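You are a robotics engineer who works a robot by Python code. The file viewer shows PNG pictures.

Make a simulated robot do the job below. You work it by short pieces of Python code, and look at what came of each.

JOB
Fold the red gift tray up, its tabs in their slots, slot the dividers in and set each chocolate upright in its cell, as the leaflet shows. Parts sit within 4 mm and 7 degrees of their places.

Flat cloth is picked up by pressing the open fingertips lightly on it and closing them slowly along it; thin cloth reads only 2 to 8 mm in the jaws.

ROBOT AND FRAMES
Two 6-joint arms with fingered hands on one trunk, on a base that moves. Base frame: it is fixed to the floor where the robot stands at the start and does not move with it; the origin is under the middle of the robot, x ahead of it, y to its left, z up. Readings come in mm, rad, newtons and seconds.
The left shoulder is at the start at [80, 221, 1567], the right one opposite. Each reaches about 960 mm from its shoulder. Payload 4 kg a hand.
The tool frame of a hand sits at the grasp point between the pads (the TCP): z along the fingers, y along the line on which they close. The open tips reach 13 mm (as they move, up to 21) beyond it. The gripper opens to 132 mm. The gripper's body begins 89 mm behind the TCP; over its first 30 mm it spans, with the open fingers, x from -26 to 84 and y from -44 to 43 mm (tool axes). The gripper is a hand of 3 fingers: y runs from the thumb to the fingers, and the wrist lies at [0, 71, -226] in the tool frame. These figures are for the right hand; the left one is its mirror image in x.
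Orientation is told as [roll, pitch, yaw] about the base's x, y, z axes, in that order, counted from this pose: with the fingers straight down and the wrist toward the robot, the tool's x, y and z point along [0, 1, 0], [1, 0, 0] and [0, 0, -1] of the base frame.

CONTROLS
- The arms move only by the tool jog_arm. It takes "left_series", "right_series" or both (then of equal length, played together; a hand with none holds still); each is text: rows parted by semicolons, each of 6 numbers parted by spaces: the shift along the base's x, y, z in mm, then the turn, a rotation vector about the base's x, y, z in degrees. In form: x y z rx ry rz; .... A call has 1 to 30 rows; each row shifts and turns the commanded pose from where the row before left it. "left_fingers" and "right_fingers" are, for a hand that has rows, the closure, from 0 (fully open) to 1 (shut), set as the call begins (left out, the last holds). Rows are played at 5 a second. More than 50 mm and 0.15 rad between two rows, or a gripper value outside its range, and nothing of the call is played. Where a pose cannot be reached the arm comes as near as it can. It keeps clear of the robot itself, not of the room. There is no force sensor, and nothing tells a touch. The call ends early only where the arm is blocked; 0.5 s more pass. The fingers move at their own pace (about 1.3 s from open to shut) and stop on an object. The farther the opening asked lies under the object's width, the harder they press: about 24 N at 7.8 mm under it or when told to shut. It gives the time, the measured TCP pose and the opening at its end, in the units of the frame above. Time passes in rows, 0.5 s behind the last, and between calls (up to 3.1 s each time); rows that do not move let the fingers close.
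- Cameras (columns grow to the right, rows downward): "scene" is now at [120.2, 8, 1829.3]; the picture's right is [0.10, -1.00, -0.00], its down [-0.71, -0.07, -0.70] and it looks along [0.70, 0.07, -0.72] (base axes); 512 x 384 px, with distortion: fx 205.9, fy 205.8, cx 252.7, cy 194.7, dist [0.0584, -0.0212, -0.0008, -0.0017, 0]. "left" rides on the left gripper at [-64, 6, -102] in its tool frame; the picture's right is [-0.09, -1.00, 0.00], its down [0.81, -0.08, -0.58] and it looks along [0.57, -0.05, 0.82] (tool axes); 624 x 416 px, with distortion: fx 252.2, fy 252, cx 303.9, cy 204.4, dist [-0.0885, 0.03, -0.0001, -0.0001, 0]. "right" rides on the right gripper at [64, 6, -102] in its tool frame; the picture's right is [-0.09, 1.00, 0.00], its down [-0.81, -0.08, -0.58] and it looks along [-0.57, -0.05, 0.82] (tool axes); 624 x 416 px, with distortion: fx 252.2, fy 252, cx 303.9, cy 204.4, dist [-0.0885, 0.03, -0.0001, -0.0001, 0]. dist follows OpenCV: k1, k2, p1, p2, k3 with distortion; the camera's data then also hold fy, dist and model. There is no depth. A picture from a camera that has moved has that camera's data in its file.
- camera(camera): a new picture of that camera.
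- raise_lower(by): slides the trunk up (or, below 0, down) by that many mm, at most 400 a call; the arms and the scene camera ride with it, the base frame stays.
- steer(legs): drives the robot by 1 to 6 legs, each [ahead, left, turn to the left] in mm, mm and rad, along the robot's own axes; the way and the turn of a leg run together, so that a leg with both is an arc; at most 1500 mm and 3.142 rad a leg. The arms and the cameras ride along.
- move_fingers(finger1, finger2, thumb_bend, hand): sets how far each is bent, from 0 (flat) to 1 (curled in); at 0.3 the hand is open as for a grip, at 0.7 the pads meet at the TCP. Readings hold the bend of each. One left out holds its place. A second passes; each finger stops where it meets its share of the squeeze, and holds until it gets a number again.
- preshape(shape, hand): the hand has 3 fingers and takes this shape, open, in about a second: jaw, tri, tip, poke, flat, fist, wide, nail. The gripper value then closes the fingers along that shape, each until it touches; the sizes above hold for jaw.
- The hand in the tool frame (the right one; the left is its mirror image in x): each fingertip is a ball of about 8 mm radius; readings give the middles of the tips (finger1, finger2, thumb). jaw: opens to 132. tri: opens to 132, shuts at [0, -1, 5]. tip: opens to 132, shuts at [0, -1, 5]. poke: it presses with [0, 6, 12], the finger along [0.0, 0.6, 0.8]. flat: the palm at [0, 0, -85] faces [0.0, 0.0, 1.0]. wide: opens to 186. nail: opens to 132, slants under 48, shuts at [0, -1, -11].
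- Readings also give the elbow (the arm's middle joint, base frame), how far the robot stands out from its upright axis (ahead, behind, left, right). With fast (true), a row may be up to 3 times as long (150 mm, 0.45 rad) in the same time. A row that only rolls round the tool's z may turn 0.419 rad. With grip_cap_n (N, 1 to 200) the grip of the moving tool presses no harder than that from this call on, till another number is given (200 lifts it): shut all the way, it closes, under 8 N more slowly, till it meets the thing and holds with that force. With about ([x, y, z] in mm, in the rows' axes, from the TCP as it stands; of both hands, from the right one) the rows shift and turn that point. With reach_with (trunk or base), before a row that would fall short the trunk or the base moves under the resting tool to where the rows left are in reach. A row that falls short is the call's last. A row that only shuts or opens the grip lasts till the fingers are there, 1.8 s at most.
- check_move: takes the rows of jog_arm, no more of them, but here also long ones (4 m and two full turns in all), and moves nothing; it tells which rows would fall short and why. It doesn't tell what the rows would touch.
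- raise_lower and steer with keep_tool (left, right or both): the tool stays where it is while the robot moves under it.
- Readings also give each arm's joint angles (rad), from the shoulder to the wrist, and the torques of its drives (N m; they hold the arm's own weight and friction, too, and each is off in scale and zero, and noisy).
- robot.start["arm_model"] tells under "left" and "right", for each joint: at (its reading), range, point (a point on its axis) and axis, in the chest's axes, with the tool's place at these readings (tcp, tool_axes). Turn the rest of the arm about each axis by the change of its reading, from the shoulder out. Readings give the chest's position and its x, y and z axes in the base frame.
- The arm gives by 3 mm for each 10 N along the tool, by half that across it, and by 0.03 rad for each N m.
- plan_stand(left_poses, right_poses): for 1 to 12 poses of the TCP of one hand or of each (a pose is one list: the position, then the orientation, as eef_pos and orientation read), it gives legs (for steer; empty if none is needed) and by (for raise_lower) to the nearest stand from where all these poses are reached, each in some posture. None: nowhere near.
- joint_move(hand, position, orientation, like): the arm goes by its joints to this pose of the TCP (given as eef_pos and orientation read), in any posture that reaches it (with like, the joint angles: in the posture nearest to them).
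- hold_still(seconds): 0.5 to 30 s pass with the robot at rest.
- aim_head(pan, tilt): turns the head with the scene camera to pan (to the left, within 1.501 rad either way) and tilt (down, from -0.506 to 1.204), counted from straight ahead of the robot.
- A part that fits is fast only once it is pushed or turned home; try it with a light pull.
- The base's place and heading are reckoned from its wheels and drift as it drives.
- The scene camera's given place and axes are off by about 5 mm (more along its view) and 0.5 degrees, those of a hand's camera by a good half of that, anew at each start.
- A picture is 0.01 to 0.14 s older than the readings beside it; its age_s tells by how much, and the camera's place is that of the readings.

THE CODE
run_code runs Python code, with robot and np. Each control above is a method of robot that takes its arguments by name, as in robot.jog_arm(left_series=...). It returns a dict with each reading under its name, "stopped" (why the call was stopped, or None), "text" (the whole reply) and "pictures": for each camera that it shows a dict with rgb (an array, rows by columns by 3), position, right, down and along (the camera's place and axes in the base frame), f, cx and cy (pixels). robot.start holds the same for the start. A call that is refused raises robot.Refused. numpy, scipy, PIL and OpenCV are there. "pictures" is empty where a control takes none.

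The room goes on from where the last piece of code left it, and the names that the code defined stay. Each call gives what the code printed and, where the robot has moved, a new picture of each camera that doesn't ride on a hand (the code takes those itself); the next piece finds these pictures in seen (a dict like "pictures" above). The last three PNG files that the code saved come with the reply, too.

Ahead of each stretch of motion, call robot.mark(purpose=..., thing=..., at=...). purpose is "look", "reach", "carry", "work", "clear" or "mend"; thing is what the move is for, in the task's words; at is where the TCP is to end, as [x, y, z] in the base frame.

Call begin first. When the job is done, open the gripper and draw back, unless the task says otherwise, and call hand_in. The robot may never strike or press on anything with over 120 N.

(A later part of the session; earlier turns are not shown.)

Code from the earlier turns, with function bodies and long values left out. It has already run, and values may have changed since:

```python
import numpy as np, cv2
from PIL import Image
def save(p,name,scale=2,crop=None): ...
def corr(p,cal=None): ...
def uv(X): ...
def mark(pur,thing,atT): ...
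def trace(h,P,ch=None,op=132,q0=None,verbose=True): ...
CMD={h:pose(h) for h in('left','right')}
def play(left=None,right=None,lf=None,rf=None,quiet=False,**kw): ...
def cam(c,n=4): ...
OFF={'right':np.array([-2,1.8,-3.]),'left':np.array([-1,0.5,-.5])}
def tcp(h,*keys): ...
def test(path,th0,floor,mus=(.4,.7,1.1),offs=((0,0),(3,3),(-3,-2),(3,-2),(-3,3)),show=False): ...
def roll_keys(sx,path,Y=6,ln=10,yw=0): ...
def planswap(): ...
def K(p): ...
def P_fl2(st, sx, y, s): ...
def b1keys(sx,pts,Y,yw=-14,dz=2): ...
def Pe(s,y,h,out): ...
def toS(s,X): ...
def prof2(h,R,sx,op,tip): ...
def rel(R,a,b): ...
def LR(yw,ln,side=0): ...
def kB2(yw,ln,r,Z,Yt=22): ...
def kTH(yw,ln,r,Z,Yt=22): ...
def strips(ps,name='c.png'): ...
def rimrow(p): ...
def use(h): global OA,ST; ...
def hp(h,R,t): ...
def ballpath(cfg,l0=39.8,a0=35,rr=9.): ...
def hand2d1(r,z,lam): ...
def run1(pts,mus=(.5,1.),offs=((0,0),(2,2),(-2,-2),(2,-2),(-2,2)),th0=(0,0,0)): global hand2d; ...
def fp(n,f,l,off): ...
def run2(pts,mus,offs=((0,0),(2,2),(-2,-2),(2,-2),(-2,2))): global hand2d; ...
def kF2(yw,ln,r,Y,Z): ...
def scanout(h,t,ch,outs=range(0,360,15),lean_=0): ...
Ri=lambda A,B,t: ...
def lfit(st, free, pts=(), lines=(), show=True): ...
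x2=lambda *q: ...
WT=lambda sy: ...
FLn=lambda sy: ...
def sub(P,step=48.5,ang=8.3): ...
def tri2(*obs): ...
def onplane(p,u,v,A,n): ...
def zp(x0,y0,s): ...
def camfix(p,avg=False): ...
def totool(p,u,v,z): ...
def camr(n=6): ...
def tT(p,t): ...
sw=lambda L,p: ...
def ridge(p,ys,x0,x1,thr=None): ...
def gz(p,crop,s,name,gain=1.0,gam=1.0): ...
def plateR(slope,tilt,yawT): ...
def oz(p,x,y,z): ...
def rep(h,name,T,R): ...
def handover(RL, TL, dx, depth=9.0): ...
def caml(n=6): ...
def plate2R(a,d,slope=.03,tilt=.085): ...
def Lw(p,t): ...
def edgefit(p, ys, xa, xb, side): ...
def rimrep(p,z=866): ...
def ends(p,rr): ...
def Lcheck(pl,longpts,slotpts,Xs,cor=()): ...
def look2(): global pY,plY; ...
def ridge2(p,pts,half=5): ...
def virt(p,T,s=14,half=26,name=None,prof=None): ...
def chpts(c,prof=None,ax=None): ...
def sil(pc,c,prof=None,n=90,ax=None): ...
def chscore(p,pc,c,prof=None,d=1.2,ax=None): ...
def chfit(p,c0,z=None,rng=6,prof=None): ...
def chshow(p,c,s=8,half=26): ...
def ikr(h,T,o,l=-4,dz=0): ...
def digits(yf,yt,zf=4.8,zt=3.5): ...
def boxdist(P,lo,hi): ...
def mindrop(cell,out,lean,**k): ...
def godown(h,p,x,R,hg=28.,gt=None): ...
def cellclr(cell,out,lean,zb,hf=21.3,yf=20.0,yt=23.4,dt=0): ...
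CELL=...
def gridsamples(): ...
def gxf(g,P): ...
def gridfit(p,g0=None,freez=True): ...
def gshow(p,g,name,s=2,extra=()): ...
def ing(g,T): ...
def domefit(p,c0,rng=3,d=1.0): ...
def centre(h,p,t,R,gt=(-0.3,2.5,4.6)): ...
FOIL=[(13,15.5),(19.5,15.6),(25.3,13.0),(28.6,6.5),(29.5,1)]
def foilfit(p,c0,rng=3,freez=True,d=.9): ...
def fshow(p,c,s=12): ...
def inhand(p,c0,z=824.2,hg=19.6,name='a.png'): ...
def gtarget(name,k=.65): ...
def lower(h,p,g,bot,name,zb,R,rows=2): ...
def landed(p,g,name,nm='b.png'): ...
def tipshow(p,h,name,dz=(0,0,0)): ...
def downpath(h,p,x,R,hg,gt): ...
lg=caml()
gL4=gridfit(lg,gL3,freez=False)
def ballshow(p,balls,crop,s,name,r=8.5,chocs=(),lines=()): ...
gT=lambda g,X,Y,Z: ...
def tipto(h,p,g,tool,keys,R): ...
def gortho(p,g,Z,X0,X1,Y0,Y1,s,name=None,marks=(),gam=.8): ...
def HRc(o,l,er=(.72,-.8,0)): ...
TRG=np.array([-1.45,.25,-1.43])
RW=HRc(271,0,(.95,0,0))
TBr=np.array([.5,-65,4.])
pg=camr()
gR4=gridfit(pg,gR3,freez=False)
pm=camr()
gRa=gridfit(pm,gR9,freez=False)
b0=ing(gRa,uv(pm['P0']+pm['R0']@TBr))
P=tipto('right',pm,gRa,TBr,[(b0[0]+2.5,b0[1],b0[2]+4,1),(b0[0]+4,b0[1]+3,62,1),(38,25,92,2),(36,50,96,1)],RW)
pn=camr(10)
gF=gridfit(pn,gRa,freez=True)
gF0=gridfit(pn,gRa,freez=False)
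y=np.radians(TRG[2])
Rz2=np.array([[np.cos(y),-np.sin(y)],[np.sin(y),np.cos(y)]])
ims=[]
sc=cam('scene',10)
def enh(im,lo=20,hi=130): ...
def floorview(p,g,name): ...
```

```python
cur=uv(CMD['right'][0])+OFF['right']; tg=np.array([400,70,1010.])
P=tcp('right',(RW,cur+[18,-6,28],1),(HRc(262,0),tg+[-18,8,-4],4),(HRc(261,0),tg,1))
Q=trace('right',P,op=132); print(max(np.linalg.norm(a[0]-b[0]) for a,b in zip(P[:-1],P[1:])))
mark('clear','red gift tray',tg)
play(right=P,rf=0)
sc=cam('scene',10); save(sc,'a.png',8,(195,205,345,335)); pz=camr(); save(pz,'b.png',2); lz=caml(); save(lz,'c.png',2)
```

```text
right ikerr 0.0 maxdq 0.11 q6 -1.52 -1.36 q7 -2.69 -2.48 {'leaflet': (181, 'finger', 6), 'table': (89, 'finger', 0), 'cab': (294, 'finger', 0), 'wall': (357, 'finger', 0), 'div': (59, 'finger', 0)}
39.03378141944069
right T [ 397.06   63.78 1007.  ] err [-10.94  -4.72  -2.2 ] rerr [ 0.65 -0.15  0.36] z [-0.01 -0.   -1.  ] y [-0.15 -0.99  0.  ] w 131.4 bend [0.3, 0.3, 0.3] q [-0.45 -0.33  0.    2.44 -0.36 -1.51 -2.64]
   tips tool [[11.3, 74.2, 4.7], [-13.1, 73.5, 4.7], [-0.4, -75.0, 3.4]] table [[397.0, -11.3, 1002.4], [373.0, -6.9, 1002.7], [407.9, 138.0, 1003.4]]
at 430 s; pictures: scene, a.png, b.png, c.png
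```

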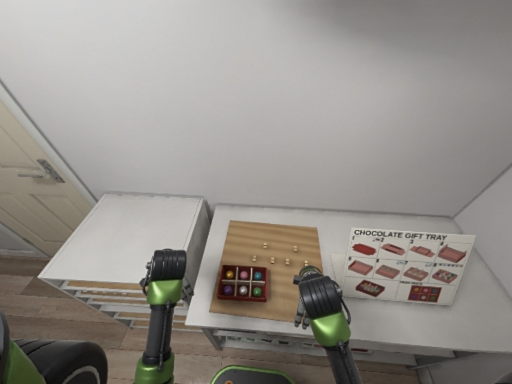

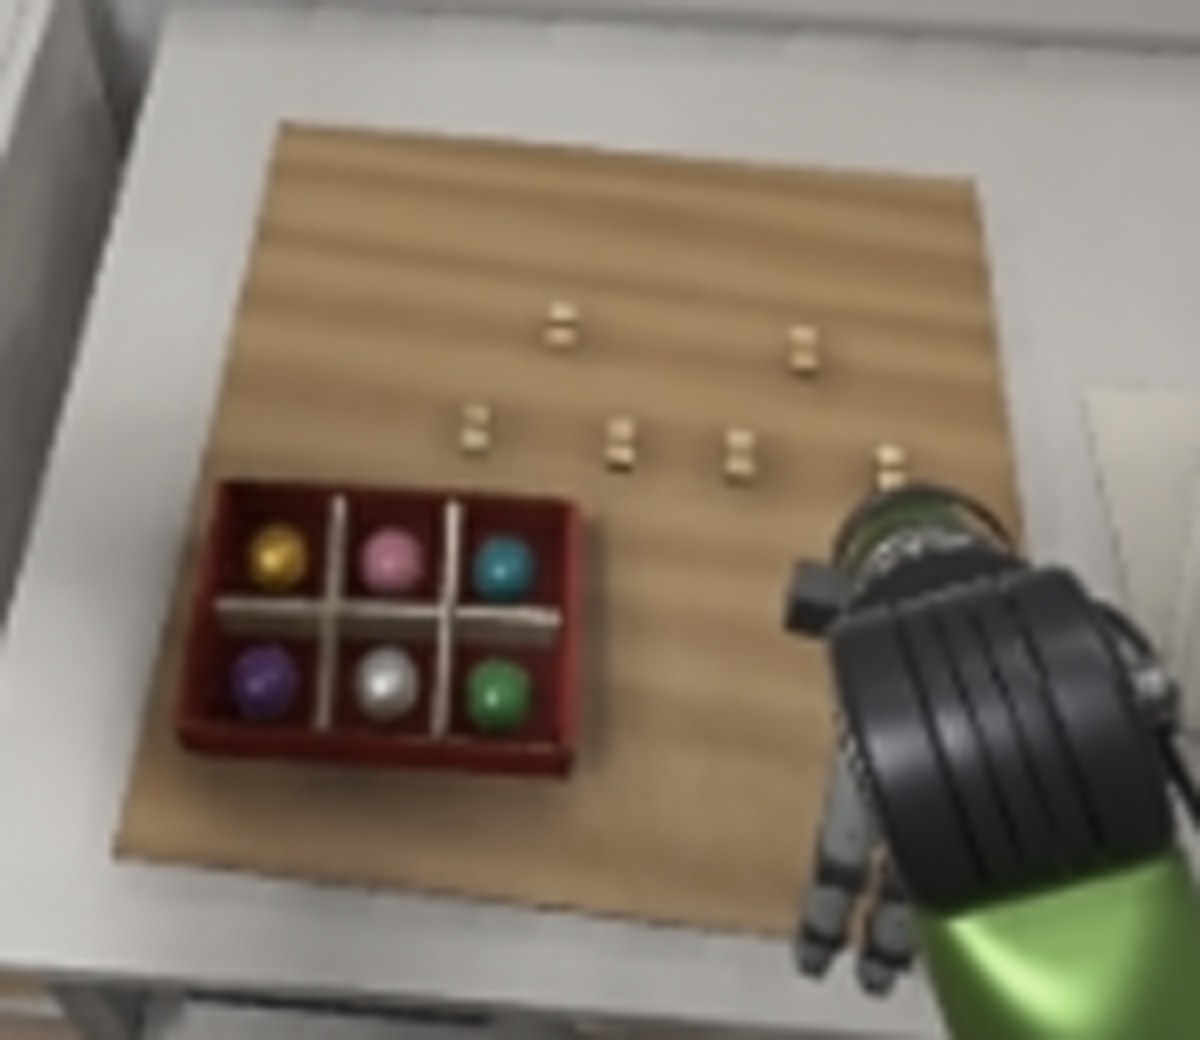

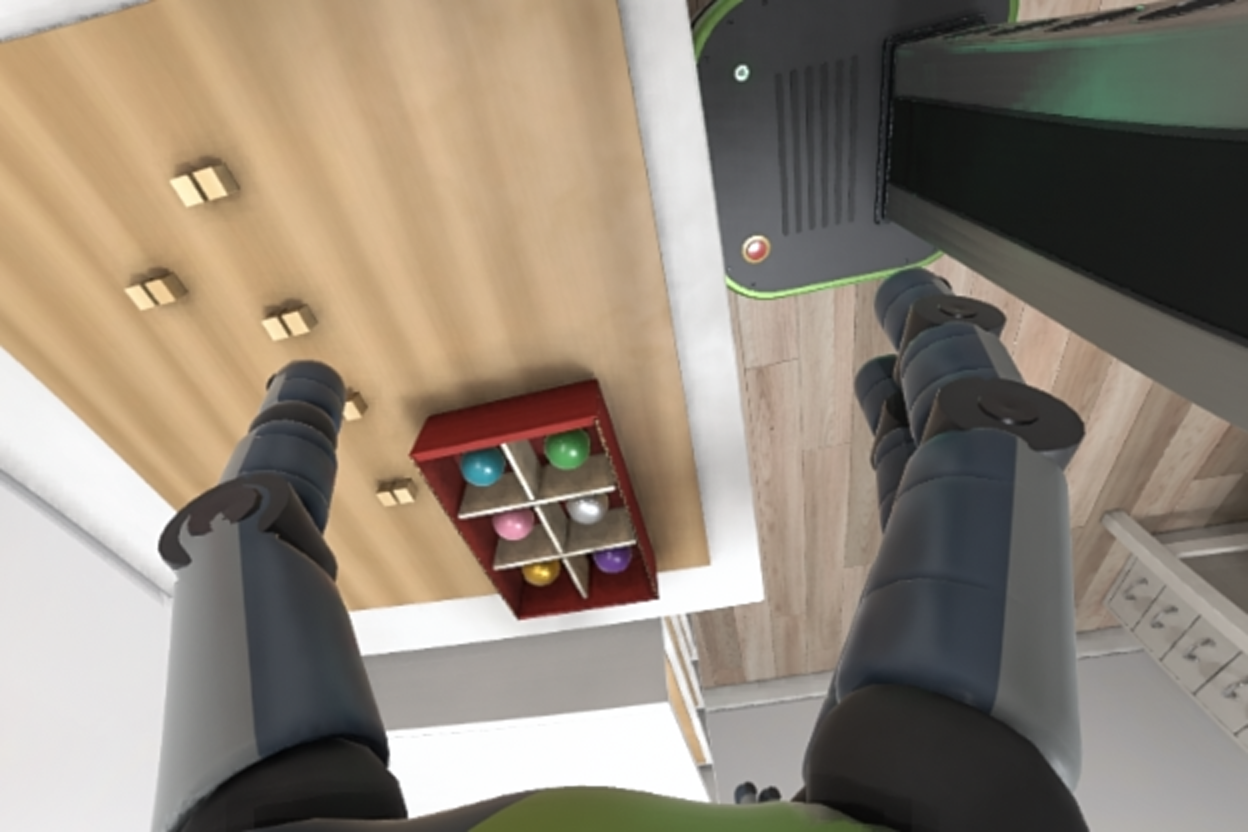

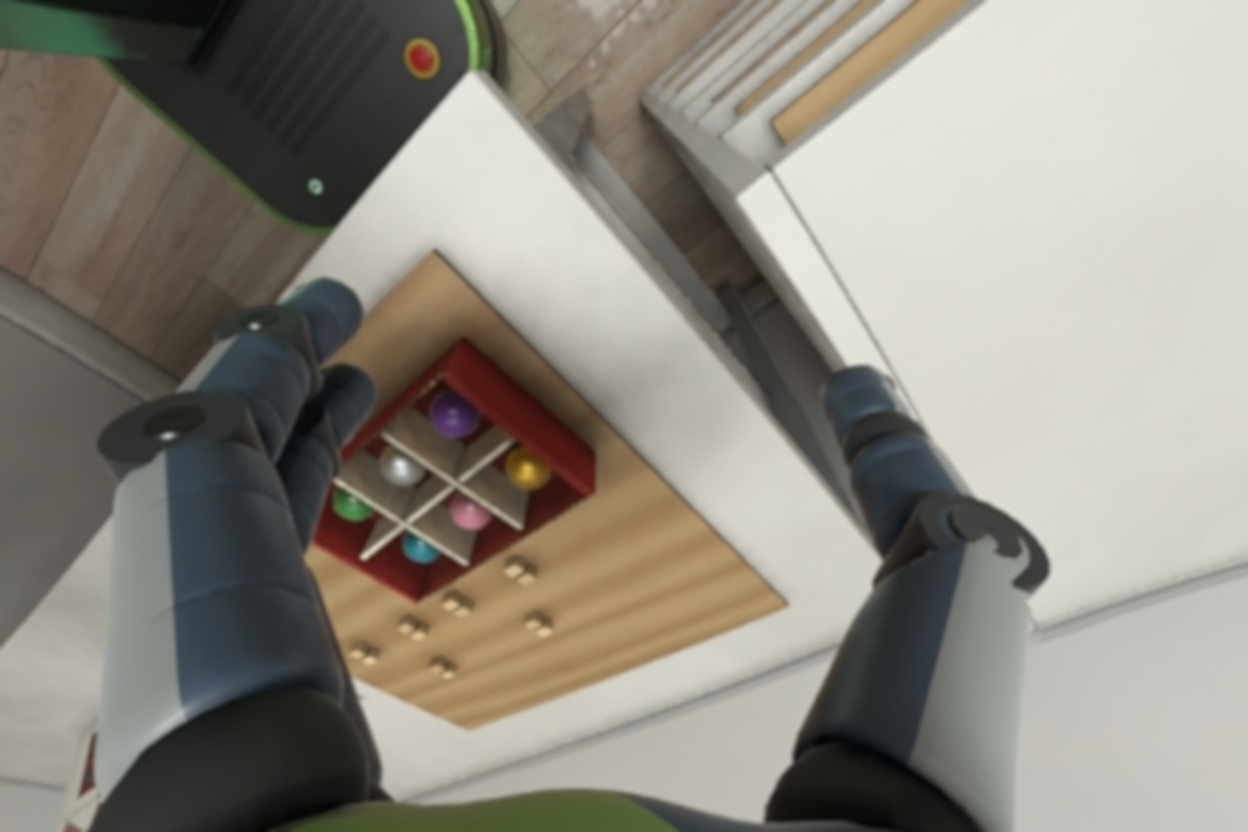

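```python
gZ=gridfit(lz,[192.5,153.5,863.5,2.2],freez=False)
for nm in ('purple','silver','gold','pink'):
    x=foilfit(lz,gT(gZ,*gtarget(nm),0),4,False); a=ing(gZ,x)[:2]; t=Rz2.T@(a-TRG[:2]); print(nm,a.round(1),(t-CELL[nm]).round(1),np.linalg.norm(t-CELL[nm]).round(1))
```

```text
grid [191.64 152.63 863.5    2.16] n 119
purple [-61.1 -30.6] [ 1.1 -2.4] 2.6
silver [  1.1 -28.3] [3.3 1.6] 3.7
gold [-62.4  32.2] [-1.7  0.4] 1.8
pink [ 0.5 32.3] [1.1 2.1] 2.4
at 430 s; pictures: none, as the robot has not moved
```

Request:
hand_in()

```text
Handed in.
```

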